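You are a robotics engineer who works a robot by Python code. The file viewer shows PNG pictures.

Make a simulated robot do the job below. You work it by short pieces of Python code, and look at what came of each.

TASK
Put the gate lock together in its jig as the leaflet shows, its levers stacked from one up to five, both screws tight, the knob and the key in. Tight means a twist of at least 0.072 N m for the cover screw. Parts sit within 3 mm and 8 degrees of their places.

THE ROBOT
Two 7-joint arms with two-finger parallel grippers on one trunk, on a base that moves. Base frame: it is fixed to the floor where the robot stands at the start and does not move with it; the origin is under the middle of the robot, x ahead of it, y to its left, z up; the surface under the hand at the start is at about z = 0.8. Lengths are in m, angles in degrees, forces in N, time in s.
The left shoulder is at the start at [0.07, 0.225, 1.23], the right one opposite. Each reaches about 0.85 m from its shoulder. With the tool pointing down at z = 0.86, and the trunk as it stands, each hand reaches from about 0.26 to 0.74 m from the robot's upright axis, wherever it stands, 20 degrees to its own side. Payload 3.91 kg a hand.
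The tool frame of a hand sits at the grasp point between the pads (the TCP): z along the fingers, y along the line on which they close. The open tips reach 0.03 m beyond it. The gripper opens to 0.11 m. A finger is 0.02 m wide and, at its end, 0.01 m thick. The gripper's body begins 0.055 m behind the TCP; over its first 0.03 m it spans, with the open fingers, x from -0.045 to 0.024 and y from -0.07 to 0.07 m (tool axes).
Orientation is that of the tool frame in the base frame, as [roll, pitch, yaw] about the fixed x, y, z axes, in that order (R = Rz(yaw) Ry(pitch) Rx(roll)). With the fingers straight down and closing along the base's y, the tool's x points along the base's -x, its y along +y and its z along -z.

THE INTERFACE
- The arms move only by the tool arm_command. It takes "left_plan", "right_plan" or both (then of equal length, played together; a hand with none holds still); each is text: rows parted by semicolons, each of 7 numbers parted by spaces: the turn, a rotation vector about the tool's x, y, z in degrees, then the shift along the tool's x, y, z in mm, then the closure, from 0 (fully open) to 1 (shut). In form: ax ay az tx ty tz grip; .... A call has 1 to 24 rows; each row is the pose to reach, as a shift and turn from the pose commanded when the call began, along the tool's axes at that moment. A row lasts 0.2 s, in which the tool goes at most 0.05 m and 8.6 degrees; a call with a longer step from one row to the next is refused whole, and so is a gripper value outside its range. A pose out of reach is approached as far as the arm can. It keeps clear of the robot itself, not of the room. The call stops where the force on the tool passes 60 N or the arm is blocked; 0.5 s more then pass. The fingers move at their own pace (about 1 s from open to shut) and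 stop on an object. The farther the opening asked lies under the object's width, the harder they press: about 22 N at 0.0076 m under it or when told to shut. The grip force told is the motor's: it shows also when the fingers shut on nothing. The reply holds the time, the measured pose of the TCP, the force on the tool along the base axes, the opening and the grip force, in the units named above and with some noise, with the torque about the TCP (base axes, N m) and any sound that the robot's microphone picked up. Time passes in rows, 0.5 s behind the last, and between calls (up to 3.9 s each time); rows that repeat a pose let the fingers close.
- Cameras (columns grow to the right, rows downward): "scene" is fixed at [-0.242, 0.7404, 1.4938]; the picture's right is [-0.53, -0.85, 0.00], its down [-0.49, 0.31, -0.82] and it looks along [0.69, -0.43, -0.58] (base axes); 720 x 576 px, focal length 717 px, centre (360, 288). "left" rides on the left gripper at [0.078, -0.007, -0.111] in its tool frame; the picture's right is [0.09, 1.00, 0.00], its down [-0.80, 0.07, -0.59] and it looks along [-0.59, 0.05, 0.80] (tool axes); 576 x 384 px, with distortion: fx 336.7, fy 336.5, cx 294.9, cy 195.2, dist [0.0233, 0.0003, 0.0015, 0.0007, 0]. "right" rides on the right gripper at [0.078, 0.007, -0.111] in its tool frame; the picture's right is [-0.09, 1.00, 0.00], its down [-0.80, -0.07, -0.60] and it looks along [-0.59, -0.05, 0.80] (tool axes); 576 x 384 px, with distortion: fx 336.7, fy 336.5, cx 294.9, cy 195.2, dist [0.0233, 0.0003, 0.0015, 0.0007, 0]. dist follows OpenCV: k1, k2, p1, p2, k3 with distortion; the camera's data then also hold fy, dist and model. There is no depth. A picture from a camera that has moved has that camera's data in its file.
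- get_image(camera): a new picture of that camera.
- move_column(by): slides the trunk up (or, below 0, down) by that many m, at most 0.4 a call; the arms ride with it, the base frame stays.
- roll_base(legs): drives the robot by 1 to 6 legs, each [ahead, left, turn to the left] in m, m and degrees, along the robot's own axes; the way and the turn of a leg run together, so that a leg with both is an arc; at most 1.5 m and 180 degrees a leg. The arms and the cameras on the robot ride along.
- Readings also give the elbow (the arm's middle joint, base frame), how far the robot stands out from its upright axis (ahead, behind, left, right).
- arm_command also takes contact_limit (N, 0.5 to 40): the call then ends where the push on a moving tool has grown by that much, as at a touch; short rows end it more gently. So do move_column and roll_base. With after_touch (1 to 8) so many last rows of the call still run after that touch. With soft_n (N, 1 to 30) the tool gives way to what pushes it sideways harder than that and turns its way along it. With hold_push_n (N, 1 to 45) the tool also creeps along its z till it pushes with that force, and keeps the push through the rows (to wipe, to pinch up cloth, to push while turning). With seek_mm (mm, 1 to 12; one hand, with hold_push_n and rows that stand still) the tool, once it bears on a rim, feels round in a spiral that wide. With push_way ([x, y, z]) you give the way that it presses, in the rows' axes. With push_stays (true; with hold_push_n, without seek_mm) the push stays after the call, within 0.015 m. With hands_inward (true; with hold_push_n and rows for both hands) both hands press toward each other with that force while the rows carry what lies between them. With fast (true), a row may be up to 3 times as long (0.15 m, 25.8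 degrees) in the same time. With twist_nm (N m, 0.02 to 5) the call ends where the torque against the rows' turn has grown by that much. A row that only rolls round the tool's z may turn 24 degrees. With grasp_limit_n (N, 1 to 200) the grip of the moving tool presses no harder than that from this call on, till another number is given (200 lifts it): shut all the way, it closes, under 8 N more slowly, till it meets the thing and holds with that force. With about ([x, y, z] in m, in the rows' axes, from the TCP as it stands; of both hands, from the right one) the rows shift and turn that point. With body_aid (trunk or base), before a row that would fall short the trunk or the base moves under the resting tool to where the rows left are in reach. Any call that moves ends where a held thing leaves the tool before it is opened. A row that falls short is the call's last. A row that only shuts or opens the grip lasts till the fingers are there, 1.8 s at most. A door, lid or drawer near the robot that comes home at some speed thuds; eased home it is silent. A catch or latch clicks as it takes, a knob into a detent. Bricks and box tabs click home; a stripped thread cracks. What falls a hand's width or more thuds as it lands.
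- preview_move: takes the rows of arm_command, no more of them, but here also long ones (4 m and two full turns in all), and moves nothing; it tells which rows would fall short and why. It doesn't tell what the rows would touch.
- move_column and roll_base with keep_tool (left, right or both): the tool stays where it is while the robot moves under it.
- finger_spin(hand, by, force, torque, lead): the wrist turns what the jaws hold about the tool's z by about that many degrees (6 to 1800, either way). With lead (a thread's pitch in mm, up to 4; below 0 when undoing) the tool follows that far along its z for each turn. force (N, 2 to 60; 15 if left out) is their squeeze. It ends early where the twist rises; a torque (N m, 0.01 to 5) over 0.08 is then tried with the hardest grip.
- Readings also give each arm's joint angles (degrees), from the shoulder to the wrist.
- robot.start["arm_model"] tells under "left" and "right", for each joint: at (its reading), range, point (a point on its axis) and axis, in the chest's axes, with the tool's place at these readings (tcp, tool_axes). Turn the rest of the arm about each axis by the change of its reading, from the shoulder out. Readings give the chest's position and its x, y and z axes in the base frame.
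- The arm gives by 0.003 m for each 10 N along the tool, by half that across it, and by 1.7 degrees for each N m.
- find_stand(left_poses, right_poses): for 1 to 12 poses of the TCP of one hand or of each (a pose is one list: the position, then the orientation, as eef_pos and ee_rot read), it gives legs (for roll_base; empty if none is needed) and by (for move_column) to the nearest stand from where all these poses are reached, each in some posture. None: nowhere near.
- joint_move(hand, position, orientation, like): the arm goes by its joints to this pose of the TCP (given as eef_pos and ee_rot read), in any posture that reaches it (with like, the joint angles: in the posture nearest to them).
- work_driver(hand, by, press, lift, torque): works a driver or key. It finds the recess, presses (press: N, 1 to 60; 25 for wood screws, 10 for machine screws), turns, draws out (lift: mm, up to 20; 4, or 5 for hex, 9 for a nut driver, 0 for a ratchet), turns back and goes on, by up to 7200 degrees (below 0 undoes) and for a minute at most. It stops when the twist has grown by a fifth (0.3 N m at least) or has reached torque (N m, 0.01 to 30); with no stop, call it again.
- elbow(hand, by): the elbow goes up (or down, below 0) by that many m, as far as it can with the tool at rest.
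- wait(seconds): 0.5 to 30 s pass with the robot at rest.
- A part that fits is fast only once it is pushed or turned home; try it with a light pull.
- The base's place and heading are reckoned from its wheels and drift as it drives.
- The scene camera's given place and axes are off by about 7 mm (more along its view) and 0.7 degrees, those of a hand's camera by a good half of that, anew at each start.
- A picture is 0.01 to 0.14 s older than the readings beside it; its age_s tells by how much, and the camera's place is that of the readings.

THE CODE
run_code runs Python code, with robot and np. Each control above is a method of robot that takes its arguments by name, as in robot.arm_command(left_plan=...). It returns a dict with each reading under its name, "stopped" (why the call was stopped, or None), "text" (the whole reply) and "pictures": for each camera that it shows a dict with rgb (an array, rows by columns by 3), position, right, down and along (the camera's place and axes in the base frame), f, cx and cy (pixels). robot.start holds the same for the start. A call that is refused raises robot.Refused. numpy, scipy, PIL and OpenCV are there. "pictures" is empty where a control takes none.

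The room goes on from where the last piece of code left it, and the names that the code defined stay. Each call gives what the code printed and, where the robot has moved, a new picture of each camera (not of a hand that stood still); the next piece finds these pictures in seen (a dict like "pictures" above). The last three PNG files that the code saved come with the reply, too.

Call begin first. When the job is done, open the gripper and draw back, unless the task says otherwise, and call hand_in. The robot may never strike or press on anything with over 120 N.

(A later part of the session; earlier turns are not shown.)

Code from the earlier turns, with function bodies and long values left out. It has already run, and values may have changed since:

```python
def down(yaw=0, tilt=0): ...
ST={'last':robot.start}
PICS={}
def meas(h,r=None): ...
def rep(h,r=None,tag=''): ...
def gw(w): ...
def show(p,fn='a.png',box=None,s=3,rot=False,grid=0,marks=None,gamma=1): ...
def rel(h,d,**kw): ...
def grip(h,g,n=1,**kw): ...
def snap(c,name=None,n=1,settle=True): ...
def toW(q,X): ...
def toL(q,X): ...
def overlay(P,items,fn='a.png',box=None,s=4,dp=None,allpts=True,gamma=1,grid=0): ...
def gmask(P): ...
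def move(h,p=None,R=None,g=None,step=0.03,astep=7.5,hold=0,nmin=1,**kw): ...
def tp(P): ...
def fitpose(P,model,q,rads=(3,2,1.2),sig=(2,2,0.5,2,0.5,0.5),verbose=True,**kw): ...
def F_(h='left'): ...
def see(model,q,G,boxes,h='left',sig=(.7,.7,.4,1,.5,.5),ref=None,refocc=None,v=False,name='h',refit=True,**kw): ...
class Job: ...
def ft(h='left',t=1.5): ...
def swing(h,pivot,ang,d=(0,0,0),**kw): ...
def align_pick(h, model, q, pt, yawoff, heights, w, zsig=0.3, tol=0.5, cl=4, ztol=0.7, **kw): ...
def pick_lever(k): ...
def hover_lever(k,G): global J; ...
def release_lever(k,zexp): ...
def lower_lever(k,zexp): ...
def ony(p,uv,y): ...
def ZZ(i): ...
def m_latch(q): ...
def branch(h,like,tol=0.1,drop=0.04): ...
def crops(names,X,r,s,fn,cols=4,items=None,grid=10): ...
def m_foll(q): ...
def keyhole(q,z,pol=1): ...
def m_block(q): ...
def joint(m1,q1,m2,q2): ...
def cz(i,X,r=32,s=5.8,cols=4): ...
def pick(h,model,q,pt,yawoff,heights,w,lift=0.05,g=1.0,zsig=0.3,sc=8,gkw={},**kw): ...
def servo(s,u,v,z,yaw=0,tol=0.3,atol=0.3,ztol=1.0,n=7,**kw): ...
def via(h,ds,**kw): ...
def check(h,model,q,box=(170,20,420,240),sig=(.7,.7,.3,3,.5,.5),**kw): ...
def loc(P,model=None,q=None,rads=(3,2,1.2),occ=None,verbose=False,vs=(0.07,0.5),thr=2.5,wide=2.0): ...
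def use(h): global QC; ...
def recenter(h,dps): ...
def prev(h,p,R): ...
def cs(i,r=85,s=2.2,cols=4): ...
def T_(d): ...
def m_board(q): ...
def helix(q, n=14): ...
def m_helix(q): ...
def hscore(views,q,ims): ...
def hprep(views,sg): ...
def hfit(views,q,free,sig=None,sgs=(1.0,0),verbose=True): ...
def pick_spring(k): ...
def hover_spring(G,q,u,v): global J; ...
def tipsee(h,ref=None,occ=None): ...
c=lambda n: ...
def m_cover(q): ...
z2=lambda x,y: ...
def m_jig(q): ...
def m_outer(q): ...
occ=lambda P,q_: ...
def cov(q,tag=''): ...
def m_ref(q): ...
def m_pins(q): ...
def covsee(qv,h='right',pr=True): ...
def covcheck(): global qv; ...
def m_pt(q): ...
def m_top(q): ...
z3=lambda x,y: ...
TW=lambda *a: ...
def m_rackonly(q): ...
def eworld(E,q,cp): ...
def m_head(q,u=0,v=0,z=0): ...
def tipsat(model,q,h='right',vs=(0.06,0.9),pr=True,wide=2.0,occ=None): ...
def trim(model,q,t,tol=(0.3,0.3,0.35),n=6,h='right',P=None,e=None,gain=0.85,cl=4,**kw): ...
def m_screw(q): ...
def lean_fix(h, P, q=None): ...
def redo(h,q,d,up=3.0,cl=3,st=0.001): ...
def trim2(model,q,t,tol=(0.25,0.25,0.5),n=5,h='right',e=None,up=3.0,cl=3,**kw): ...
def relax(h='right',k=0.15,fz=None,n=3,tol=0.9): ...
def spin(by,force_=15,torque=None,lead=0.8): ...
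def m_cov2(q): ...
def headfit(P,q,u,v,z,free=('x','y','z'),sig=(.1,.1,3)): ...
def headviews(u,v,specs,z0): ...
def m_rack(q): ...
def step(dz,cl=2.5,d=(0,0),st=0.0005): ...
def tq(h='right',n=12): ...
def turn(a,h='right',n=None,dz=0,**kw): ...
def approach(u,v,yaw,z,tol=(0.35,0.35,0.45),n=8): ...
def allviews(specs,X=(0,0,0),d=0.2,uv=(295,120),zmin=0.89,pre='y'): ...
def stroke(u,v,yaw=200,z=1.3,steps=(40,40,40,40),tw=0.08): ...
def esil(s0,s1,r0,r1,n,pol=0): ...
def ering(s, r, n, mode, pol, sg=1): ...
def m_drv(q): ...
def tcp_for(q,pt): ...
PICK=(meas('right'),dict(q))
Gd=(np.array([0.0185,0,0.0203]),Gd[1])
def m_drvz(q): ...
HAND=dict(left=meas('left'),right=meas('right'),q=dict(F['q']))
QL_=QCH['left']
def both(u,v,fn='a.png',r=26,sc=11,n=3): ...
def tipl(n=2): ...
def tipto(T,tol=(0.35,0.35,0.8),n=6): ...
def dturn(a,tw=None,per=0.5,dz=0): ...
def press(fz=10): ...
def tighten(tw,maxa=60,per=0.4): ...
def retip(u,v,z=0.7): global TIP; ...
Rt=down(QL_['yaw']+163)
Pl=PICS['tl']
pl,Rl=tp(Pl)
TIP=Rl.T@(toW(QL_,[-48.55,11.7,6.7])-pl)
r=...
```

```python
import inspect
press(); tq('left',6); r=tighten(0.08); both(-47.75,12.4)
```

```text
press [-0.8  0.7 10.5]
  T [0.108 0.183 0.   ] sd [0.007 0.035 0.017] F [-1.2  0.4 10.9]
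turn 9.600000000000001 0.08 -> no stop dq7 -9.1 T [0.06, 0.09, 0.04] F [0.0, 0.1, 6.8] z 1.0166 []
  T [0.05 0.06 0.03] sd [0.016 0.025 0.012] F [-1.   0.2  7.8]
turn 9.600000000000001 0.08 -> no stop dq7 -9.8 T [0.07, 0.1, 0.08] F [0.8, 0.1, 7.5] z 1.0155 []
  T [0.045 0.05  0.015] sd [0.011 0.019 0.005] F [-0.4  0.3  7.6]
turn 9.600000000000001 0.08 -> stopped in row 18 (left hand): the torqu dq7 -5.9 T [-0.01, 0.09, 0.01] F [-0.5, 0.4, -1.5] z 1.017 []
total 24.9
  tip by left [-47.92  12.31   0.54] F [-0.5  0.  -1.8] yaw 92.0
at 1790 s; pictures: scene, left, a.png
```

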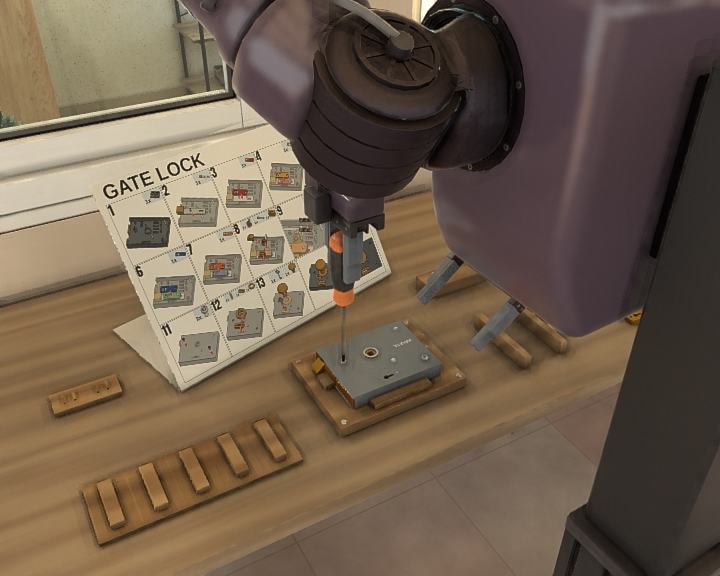

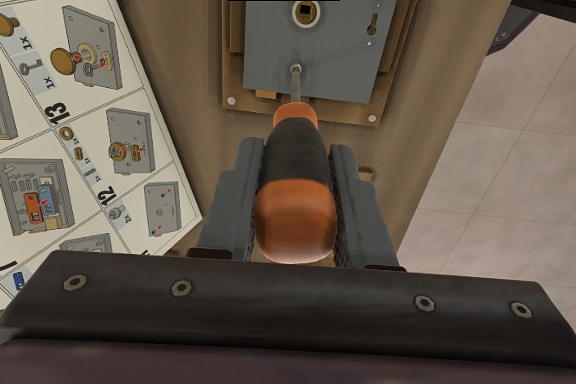

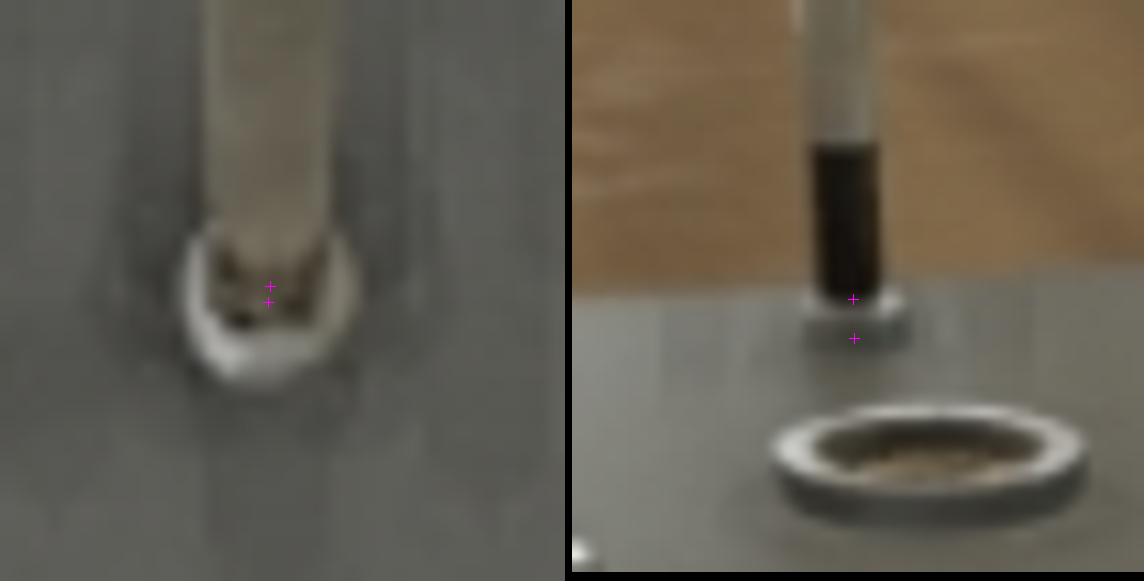

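```python
press(); retip(-47.75,12.4); tq('left',10); r=dturn(16,0.10,0.67); tq('left',6); both(-47.75,12.4)
```

```text
press [-0.7  0.1  8.9]
  TIP [ -0.81  -0.3  177.65]
  T [ 0.044  0.137 -0.007] sd [0.019 0.016 0.027] F [-0.6 -0.1  8. ]
turn 16 0.1 -> stopped in row 5 (left hand): the torque dq7 -2.4 T [0.0, 0.11, 0.03] F [-0.8, -0.3, -0.6] z 1.017 []
  T [-0.012  0.1    0.012] sd [0.015 0.024 0.024] F [-0.4  0.2 -0.8]
  tip by left [-47.71  12.43   0.91] F [-0.2  0.7 -0.1] yaw 89.5
at 1803 s; pictures: scene, a.png
```

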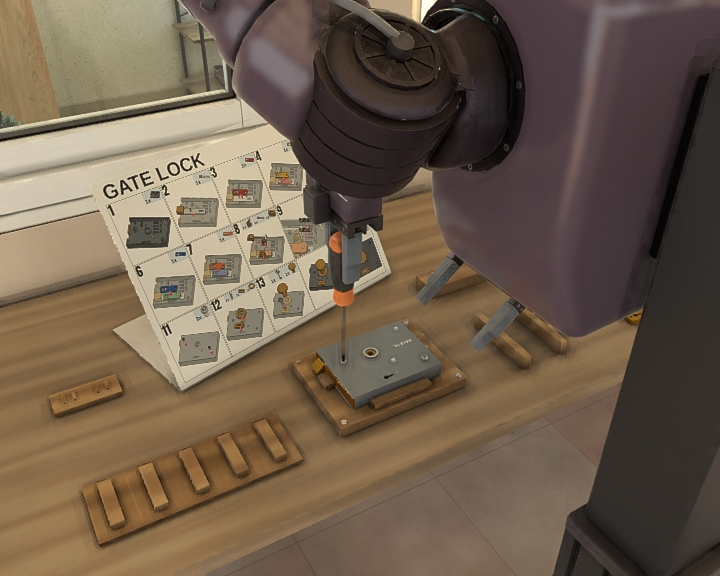

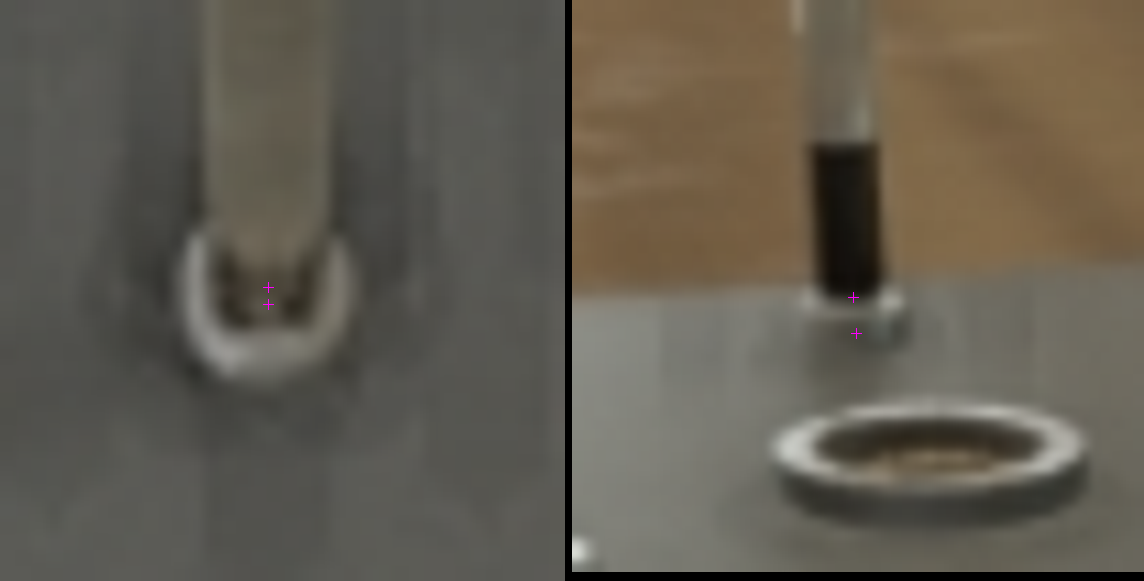

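```python
press(); T=tq('left',8)
for i in range(6):
    dturn(0.7,None,0.35); T=tq('left',6)
    if T[2]>0.08: break
T=tq('left',12)
```

```text
press [-1.2  0.3 10.7]
  T [0.059 0.176 0.006] sd [0.024 0.016 0.023] F [-0.9  0.4 10.6]
turn 0.7 None -> no stop dq7 -0.3 T [0.06, 0.14, 0.01] F [-0.7, -0.2, 9.8] z 1.0178 []
  T [0.078 0.128 0.025] sd [0.024 0.018 0.021] F [-0.7  0.4 10.6]
turn 0.7 None -> no stop dq7 -0.8 T [0.09, 0.14, 0.04] F [-1.1, 0.9, 10.8] z 1.0177 []
  T [0.093 0.147 0.005] sd [0.029 0.017 0.034] F [-0.4  0.4 10.4]
turn 0.7 None -> no stop dq7 -0.2 T [0.08, 0.09, 0.03] F [-1.2, 0.6, 10.8] z 1.0167 []
  T [0.073 0.125 0.023] sd [0.027 0.013 0.015] F [-0.5  0.7 10.3]
turn 0.7 None -> no stop dq7 -0.9 T [0.07, 0.12, 0.05] F [-1.1, 0.7, 10.6] z 1.0165 []
  T [0.063 0.152 0.017] sd [0.014 0.015 0.015] F [-0.5  0.4 10.8]
turn 0.7 None -> no stop dq7 -0.2 T [0.06, 0.17, 0.01] F [-0.8, 0.2, 11.3] z 1.0161 []
  T [0.075 0.13  0.032] sd [0.008 0.012 0.007] F [-0.9 -0.  10.9]
turn 0.7 None -> no stop dq7 -1.0 T [0.11, 0.11, 0.04] F [-0.6, -0.4, 11.4] z 1.0157 []
  T [0.065 0.097 0.035] sd [0.028 0.007 0.011] F [-0.7  0.2 10.6]
  T [0.068 0.114 0.017] sd [0.018 0.021 0.021] F [-0.7  0.4 10.8]
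at 1840 s; pictures: scene, left
```

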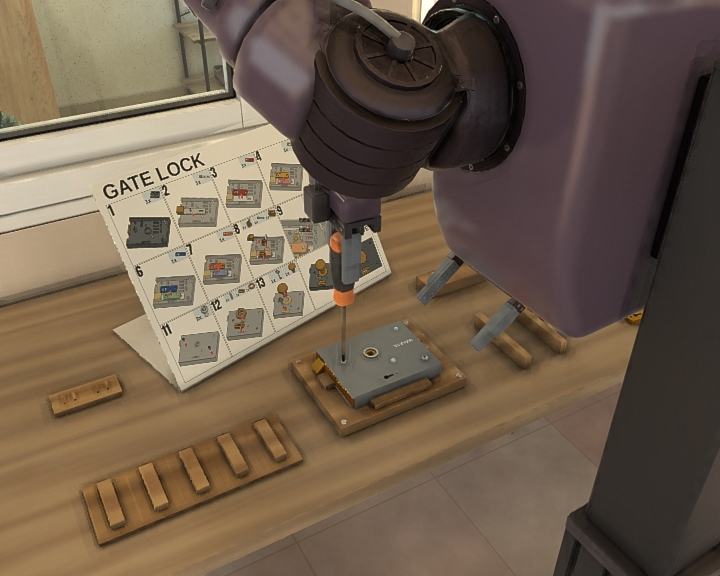

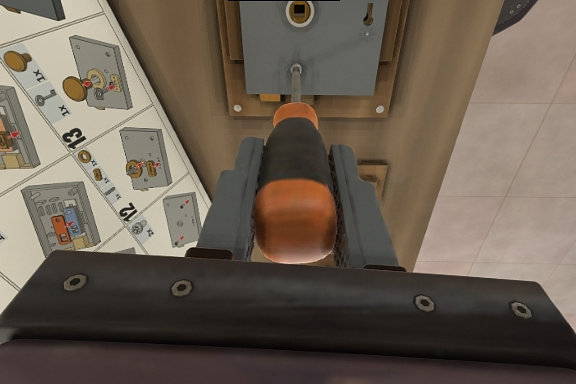

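```python
retip(-47.75,12.4); tq('left',8); r=dturn(6,0.085,0.25); print(r['text'][:1500])
```

```text
TIP [ -0.89  -0.09 177.87]
  T [0.076 0.115 0.012] sd [0.016 0.021 0.01 ] F [-0.7  0.1 10.5]
turn 6 0.085 -> stopped in row 20 (left hand): the torqu dq7 -4.2 T [-0.03, 0.04, 0.04] F [-0.4, 0.6, -1.2] z 1.0152 []
clock: 1851.3
left_eef_pos: [0.4146, 0.3619, 1.0152]
left_ee_rot: [-179.5, 0.1, -101.5]
left_wrist_force: [-0.4, 0.6, -1.2]
left_torque: [-0.03, 0.04, 0.04]
left_grip_width: 0.0289
left_grip_force: 21.8
left_joint angles: [123.1, 22.8, -130.7, 132.2, -51.2, 6.0, -91.0]
left_elbow: [0.4044, 0.5886, 1.4575]
right_eef_pos: [0.3647, 0.2058, 0.9042]
right_ee_rot: [-179.6, 51.9, -89.3]
right_wrist_force: [0.2, -0.3, 1.0]
right_torque: [0.01, 0.0, -0.01]
right_grip_width: 0.1101
right_grip_force: 0.0
right_joint angles: [-9.3, 48.3, -28.5, 119.9, -54.9, -6.7, 17.8]
right_elbow: [0.1455, -0.1798, 1.1085]
left joints allow a turn about the tool's z of: [90.0, -270.0]
trunk travel left (down, up): [-0.808, 0.132]
robot x, y, heading: [0.0927, 0.2628, 0.1]
stands out: [0.386, 0.265, 0.401, 0.524]
chest position: [0.0917, 0.2613, 1.3144]
chest axes: [[1.0, -0.0003, -0.0013], [0.0003, 1.0, 0.0004], [0.0013, -0.0004, 1.0]]
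stopped in row 20 (left hand): the torque grew by the amount asked; the commanded pose is now the measured one
at 1851 s; pictures: scene, left
```

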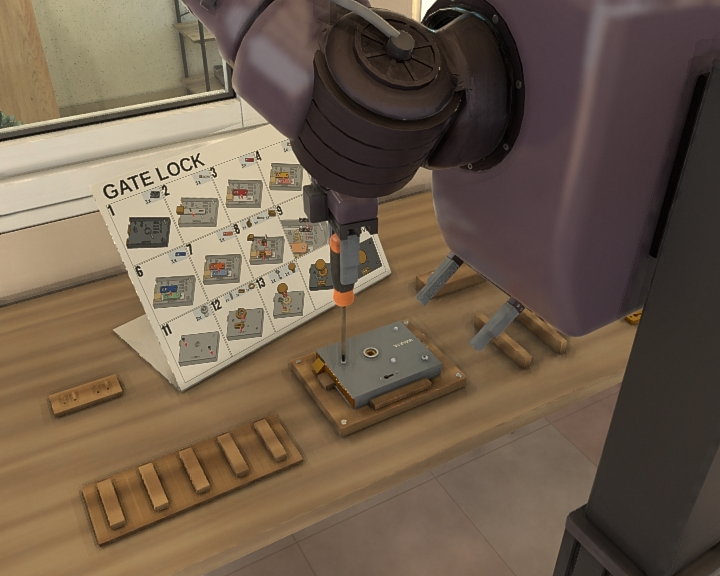

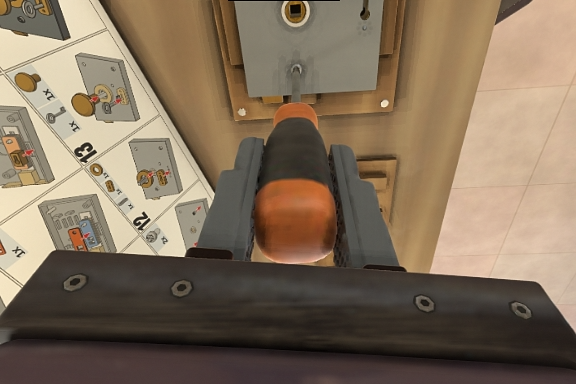

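```python
rel('left',[0,0,0.016],step=0.002); t=tipl(); 
rel('left',[0,0,0.02],step=0.004)
print(HAND, PICK[0], Gd)
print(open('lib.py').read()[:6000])
```

```text
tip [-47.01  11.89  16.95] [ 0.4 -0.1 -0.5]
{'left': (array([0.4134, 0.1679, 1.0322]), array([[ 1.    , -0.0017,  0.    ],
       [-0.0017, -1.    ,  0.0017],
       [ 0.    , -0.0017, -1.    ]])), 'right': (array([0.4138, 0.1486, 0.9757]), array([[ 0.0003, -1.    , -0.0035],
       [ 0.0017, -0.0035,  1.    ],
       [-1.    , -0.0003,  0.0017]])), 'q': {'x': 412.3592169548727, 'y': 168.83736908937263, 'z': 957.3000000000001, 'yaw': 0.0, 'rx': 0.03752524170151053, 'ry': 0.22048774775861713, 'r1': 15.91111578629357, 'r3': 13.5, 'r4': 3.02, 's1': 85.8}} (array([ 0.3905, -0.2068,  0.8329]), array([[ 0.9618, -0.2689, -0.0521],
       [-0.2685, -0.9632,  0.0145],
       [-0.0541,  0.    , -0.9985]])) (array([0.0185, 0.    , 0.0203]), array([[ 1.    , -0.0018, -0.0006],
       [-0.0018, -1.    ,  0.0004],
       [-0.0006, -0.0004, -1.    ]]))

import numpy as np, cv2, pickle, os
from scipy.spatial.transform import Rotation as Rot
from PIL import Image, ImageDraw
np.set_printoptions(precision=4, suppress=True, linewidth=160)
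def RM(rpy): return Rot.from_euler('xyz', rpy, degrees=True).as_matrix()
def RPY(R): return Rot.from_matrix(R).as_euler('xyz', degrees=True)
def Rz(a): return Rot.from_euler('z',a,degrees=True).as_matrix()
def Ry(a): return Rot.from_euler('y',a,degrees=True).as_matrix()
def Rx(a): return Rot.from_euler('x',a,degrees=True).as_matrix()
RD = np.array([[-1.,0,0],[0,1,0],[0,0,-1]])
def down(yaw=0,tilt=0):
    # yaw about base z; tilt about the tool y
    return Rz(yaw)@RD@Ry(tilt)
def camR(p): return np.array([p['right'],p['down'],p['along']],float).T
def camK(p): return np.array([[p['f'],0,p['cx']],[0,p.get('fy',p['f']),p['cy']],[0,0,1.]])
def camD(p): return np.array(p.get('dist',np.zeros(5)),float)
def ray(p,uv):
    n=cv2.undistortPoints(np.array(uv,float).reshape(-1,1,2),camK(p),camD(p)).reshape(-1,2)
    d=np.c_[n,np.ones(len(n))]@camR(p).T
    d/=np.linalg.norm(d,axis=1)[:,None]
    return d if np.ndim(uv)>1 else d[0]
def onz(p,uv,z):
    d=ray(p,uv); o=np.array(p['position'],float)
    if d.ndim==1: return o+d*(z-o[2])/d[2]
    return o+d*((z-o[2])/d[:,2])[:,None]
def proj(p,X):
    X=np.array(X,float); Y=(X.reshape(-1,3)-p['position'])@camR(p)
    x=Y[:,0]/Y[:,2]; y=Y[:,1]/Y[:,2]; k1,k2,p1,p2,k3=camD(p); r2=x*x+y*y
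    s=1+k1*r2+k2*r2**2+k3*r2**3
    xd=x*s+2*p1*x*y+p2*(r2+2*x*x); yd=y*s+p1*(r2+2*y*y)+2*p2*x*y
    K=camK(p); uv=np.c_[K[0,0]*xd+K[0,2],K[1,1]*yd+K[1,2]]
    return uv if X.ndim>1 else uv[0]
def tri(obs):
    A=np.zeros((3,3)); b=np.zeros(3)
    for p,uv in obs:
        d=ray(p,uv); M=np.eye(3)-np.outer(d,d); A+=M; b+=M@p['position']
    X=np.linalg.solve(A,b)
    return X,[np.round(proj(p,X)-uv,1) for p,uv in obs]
at 1855 s; pictures: scene, left
```

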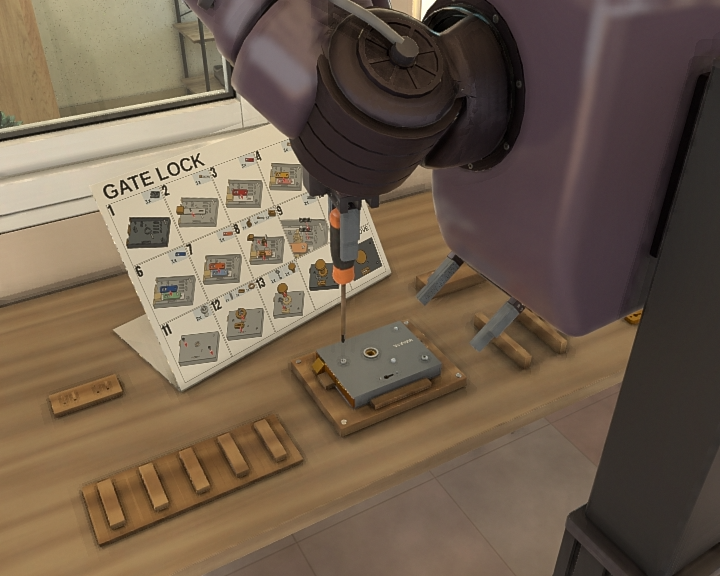

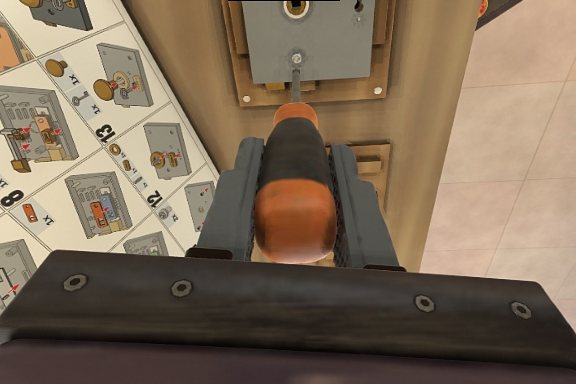

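```python
import glob
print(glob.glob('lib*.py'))
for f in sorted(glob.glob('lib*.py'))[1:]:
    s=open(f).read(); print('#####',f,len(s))
s=''.join(open(f).read() for f in sorted(glob.glob('lib*.py')))
import re
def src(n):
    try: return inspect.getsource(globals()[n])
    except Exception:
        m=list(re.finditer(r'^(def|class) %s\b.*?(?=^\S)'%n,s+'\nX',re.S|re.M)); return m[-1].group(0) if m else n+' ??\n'
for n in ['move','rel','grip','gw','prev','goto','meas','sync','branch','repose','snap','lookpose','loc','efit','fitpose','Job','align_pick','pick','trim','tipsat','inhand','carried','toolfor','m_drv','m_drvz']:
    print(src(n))
```

```text
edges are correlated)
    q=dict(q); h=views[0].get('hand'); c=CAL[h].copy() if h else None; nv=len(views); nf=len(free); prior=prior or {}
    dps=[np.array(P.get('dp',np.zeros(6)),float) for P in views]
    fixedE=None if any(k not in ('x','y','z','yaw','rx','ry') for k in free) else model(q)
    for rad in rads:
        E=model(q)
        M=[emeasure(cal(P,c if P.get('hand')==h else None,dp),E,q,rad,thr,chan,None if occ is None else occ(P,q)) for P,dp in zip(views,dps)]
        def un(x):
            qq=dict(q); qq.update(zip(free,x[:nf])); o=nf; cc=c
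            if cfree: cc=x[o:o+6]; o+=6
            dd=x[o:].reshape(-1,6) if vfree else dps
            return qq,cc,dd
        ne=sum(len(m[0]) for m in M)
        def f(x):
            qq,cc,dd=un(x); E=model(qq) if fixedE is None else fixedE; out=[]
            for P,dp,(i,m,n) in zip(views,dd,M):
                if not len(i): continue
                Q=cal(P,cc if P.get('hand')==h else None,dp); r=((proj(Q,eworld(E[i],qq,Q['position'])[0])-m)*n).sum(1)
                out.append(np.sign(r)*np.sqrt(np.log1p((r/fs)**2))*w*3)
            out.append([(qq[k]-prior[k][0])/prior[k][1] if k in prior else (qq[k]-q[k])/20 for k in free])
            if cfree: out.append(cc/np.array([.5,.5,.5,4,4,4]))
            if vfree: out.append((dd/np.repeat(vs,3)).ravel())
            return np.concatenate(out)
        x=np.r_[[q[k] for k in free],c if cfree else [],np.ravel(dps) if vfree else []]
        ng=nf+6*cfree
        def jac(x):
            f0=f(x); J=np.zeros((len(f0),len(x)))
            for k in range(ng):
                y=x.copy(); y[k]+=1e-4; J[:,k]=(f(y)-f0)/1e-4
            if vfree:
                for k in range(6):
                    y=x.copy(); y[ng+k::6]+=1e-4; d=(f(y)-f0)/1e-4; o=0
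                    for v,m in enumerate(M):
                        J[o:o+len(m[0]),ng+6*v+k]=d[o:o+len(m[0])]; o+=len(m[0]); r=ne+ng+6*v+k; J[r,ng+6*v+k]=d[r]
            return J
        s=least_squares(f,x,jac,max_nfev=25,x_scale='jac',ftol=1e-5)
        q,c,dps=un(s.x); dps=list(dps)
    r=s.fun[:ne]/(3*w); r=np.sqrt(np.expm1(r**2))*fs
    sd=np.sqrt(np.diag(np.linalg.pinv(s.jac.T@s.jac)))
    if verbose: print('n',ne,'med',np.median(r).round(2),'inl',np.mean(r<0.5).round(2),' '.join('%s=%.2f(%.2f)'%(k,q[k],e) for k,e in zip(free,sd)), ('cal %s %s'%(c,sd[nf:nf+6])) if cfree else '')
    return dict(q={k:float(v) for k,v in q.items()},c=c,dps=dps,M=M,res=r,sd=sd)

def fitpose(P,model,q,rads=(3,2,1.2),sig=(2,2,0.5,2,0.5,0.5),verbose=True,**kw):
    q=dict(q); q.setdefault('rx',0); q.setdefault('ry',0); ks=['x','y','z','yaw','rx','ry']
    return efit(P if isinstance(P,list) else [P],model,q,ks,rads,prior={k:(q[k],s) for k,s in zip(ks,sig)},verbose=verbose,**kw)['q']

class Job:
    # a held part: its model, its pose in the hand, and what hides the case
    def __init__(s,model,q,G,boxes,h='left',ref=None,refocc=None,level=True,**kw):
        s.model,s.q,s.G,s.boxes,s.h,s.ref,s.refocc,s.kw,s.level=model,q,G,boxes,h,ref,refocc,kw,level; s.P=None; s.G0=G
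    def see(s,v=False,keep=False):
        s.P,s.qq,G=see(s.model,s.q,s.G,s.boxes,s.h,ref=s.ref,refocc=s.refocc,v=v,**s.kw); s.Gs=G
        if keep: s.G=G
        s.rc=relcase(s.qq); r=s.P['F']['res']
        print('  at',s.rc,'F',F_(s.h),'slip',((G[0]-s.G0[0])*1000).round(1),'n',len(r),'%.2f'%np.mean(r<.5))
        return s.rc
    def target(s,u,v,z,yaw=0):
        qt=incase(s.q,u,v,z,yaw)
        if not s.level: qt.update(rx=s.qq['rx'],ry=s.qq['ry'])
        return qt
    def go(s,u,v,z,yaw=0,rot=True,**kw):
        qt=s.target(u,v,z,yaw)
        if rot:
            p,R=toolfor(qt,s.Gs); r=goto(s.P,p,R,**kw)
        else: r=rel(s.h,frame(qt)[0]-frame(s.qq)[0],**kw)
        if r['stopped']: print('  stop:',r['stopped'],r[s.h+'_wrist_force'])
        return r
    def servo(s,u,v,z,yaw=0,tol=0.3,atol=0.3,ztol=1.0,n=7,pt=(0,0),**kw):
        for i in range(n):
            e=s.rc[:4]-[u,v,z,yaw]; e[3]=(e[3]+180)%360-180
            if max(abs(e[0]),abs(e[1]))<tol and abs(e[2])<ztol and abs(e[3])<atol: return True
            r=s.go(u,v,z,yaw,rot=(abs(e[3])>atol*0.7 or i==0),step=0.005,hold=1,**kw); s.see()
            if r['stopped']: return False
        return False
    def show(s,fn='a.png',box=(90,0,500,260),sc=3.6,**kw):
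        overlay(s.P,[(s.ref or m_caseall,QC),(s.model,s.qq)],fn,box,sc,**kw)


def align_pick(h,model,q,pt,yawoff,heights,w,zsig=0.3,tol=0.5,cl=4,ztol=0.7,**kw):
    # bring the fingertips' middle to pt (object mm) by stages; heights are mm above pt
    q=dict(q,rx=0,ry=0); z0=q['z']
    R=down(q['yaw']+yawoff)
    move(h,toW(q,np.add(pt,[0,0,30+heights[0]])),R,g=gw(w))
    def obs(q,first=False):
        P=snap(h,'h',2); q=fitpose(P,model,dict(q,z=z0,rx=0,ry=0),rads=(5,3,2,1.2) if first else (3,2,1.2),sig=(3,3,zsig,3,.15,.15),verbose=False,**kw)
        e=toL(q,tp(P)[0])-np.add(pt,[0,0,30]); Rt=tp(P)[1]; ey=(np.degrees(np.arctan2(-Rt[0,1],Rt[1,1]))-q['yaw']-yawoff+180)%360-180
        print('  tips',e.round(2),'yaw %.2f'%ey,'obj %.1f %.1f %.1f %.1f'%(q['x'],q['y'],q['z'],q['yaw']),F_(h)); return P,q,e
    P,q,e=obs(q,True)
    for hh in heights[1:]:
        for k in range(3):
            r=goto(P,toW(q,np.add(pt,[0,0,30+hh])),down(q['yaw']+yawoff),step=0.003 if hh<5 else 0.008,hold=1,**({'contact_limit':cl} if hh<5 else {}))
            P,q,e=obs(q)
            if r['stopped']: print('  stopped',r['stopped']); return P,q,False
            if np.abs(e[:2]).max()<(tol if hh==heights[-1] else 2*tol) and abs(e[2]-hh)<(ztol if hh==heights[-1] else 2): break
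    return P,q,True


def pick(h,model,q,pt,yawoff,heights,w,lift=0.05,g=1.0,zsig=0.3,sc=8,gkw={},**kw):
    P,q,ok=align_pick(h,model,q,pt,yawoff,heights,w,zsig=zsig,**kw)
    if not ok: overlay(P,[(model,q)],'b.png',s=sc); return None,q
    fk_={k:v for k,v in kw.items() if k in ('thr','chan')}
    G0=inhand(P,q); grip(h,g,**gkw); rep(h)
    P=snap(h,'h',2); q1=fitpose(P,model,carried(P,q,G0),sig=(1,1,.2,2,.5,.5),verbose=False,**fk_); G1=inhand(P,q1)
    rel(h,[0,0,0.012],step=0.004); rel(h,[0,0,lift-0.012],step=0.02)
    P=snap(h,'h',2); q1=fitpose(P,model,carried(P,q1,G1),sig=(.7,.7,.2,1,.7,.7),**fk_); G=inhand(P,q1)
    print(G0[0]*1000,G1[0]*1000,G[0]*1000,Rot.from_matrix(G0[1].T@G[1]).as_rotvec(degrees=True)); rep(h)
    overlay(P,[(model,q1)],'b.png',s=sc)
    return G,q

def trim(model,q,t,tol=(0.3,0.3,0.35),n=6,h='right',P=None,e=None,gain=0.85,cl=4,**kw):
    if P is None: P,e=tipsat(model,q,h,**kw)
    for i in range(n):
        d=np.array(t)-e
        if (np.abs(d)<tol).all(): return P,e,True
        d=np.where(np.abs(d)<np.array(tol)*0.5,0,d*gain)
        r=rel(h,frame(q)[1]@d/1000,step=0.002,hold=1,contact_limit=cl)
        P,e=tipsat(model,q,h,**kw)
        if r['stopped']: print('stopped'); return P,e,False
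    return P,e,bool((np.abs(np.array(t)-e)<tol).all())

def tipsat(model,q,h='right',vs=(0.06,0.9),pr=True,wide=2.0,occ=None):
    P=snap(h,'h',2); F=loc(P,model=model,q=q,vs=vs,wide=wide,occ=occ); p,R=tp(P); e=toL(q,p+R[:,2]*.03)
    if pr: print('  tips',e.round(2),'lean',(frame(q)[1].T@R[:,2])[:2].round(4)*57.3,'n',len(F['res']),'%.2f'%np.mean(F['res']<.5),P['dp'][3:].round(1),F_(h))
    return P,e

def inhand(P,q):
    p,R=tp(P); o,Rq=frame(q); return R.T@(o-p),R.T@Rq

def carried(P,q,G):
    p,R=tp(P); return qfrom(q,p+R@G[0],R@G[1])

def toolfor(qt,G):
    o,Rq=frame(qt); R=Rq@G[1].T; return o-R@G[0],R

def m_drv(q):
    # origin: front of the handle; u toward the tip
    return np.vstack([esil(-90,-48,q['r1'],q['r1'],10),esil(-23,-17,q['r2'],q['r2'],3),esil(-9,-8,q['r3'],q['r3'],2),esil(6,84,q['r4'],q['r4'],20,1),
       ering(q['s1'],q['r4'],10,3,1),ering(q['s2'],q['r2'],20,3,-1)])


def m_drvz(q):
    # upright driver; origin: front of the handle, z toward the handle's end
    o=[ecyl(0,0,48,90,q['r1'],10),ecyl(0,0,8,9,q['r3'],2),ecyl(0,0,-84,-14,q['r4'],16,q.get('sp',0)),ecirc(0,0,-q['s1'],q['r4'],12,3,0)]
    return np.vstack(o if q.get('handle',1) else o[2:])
at 1855 s; pictures: none, as the robot has not moved
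```

```python
print(prev('right',[0.39,0.12,0.95],down(90,-52)))
move('right',[0.39,0.12,0.95],down(90,-52),g=gw(0.055))
pr,Rr=HAND['right']
print(prev('right',pr-[0,0.07,0],Rr))
print(ST['last']['right_joint angles'],ST['last']['right_elbow'])
```

```text
every row is in reach
every row is in reach
[-14.7, 63.7, -13.5, 122.7, -56.7, 10.1, 22.8] [0.1441, -0.2285, 1.1754]
at 1857 s; pictures: scene, right
```

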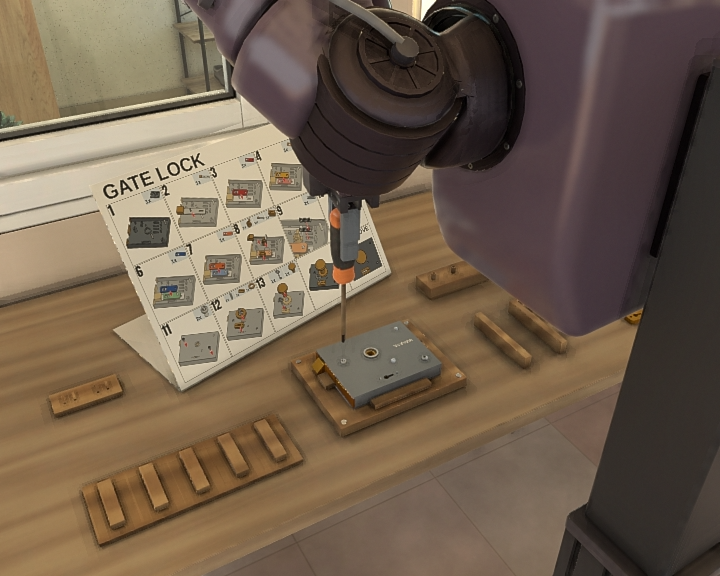

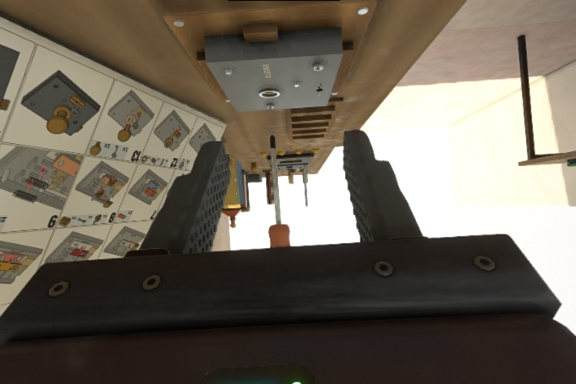

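```python
move('right',pr-[0,0.07,0],Rr)
print(ST['last']['right_joint angles'],ST['last']['right_elbow'])
pl,Rl=HAND['left']
p=meas('left')[0]
print(prev('left',[p[0],p[1],1.06],Rl))
move('left',[p[0],p[1]-0.03,1.06],Rl)
print(prev('left',pl+[0,0,0.028],Rl)); rep('left'); print(ST['last']['left_joint angles'],ST['last']['left_elbow'])
```

```text
[-9.4, 58.4, -18.9, 97.4, -60.3, 55.3, 3.4] [0.1527, -0.2158, 1.1497]
every row is in reach
every row is in reach
 left pos [0.4145, 0.3314, 1.0624] rot [-179.9, 0.1, -0.1] F [-0.6, 0.2, -0.8] T [-0.02, 0.0, -0.01] w 0.0289 gf 22.7 stop None {}
[120.0, 24.4, -115.4, 130.6, -63.5, 13.1, 13.1] [0.4042, 0.5936, 1.4455]
at 1862 s; pictures: scene, right, left
```

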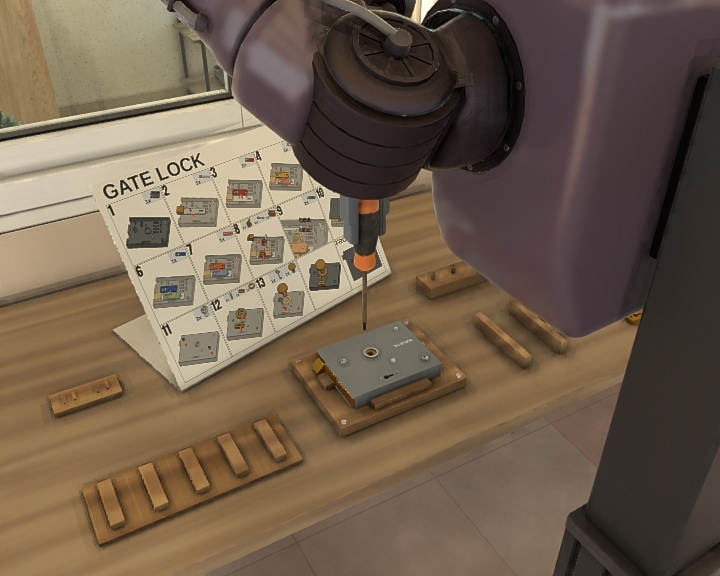

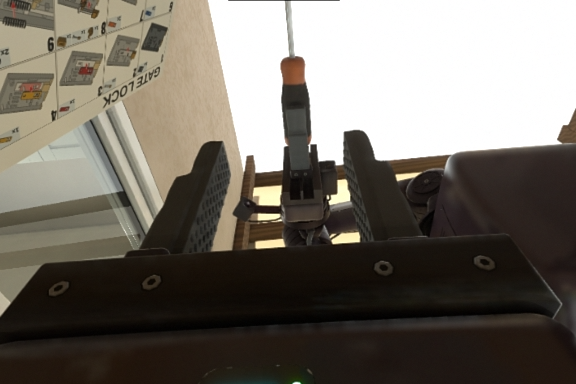

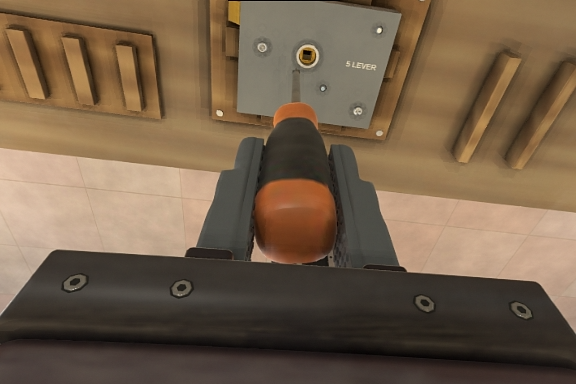

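```python
move('left',pl+[0,0,0.028],Rl); move('left',pl,Rl,step=0.01,fix=1)
P=snap('right','h',2)
qd=dict(HAND['q']); qd['handle']=1
qd=fitpose(P,m_drvz,qd,rads=(5,3,2,1.2),sig=(3,1,1,.1,1,1)); print(qd)
overlay(P,[(m_drvz,qd)],'a.png',(150,0,450,260),4)
print(tp(P)[0], toL(qd,tp(P)[0]))
```

```text
n 35 med 0.32 inl 0.74 x=414.41(0.12) y=168.74(0.92) z=957.30(1.00) yaw=0.00(0.10) rx=-0.65(0.15) ry=0.69(0.91) 
{'x': 414.4099318685311, 'y': 168.74325044390162, 'z': 957.2964031337916, 'yaw': 2.9625698232296754e-05, 'rx': -0.6477372714390535, 'ry': 0.685261784521682, 'r1': 15.91111578629357, 'r3': 13.5, 'r4': 3.02, 's1': 85.8, 'handle': 1.0}
[0.4153 0.0785 0.9751] [89.976   0.6969 18.9021]
at 1865 s; pictures: scene, right, left, a.png
```

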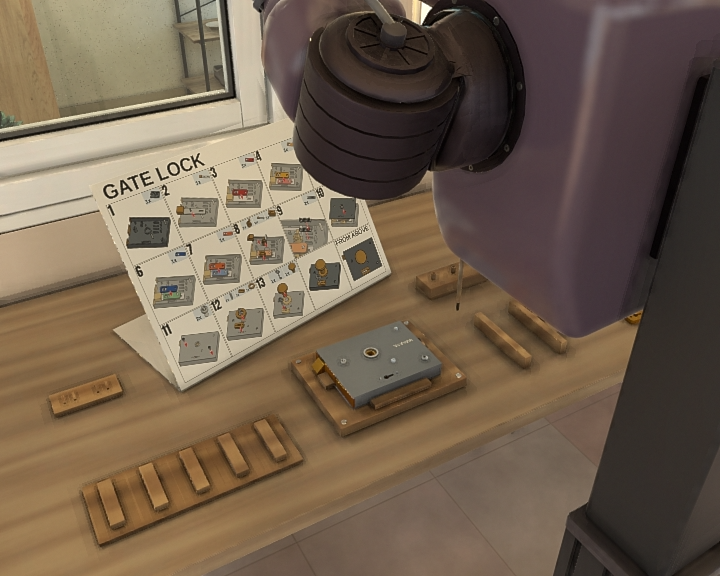

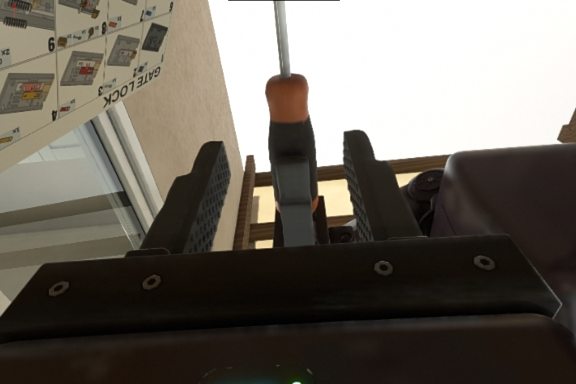

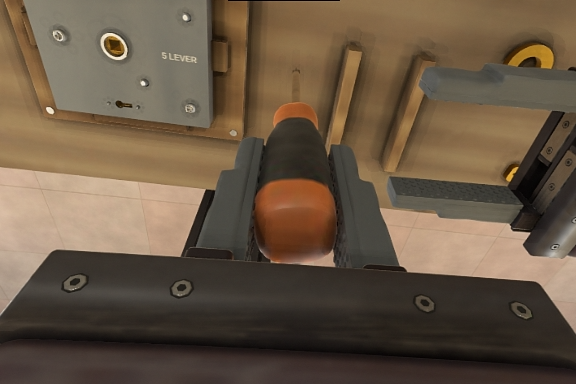

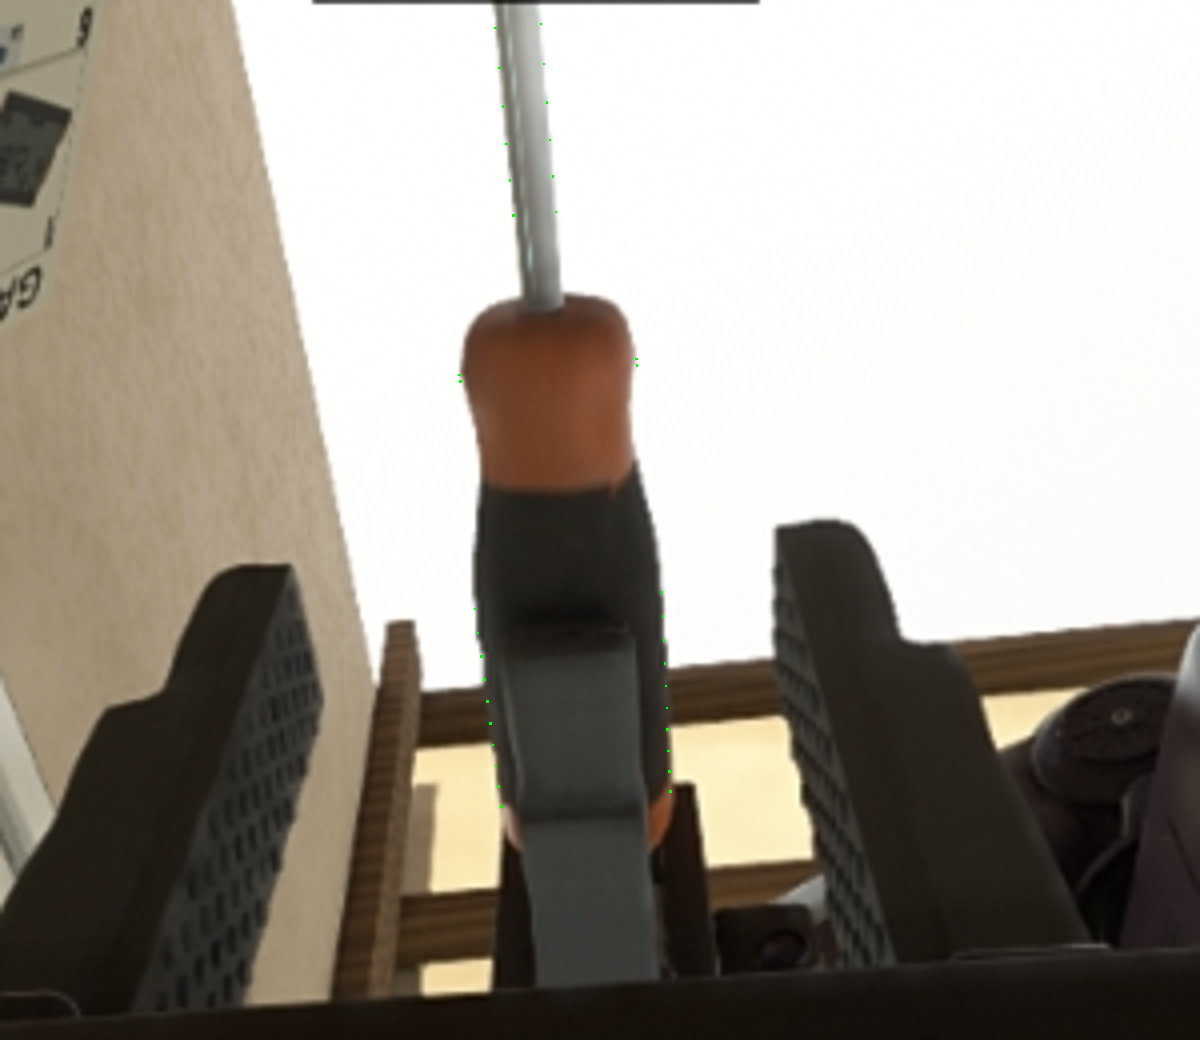

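```python
r=move('right',pr+[0.0003,0,0],Rr,step=0.01,contact_limit=4); rep('right')
P=snap('right','h',2)
qd=fitpose(P,m_drvz,qd,rads=(4,3,2,1.2),sig=(2,1,.5,.1,1,1))
overlay(P,[(m_drvz,qd)],'a.png',(150,0,450,260),4)
print(tp(P)[0], toL(qd,tp(P)[0]+tp(P)[1][:,2]*0.02))
```

```text
right pos [0.4138, 0.1509, 0.977] rot [3.6, 89.6, 93.7] F [0.2, -0.4, 0.0] T [0.0, 0.0, 0.05] w 0.0548 gf 0.1 stop None {}
n 23 med 0.15 inl 0.91 x=413.89(0.10) y=168.67(0.80) z=957.30(0.50) yaw=-0.00(0.10) rx=-0.52(0.14) ry=1.06(0.88) 
[0.4145 0.1498 0.9775] [-1.4613  0.3623 20.334 ]
at 1869 s; pictures: scene, right, a.png
```

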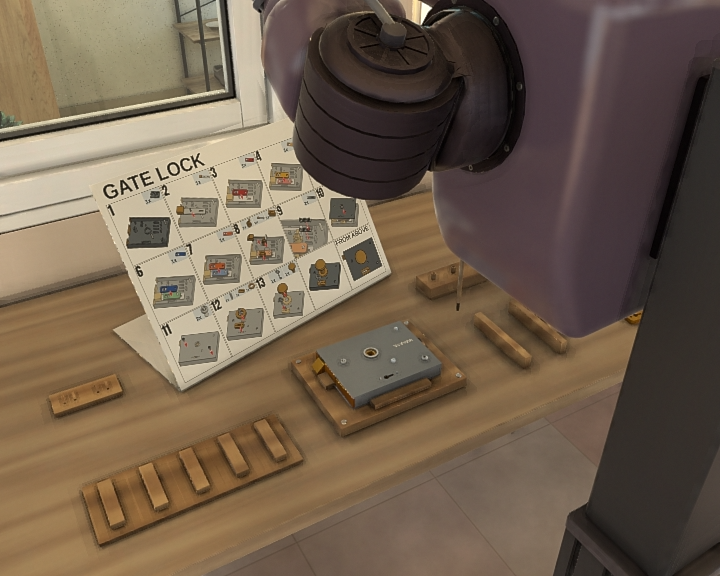

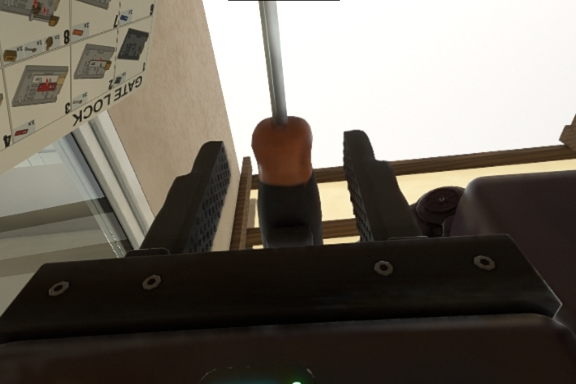

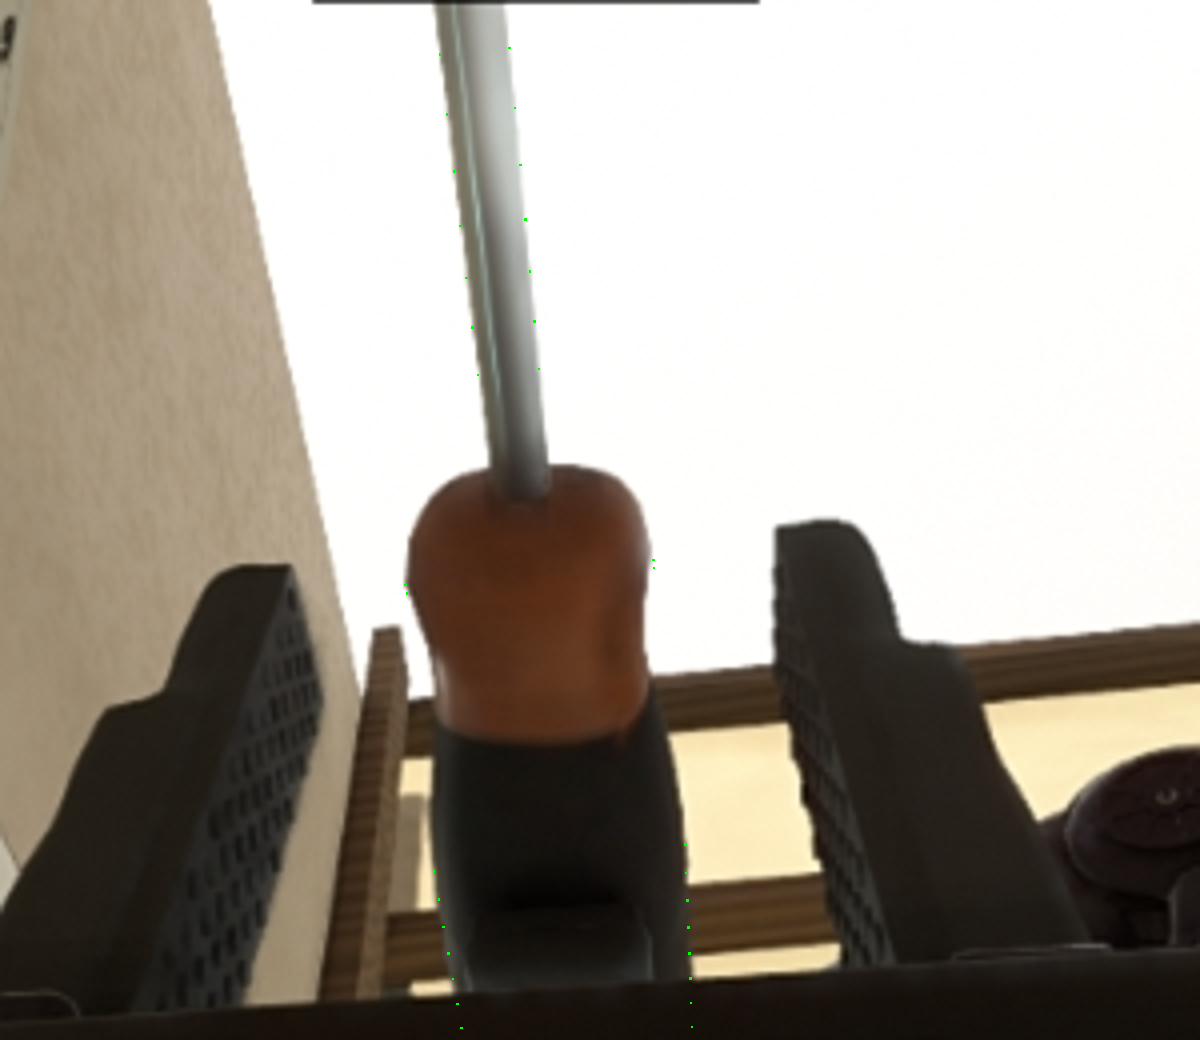

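```python
rel('right',[-0.0003,-0.0005,-0.0017],step=0.002,hold=1)
grip('right',gw(0.034)); r=grip('right',1.0); rep('right'); rep('left')
P=snap('right','h',2); show(P,'a.png',(150,0,450,260),3)
```

```text
right pos [0.4138, 0.1498, 0.9766] rot [17.0, 89.5, 107.7] F [-0.4, 0.3, -0.5] T [-0.01, -0.01, -0.01] w 0.027 gf 22.0 stop None {}
 left pos [0.4148, 0.169, 1.0333] rot [-179.9, 0.1, -0.1] F [-0.3, 0.0, -1.1] T [-0.01, 0.04, -0.01] w 0.0289 gf 22.0 stop None {}
at 1872 s; pictures: scene, right, a.png
```

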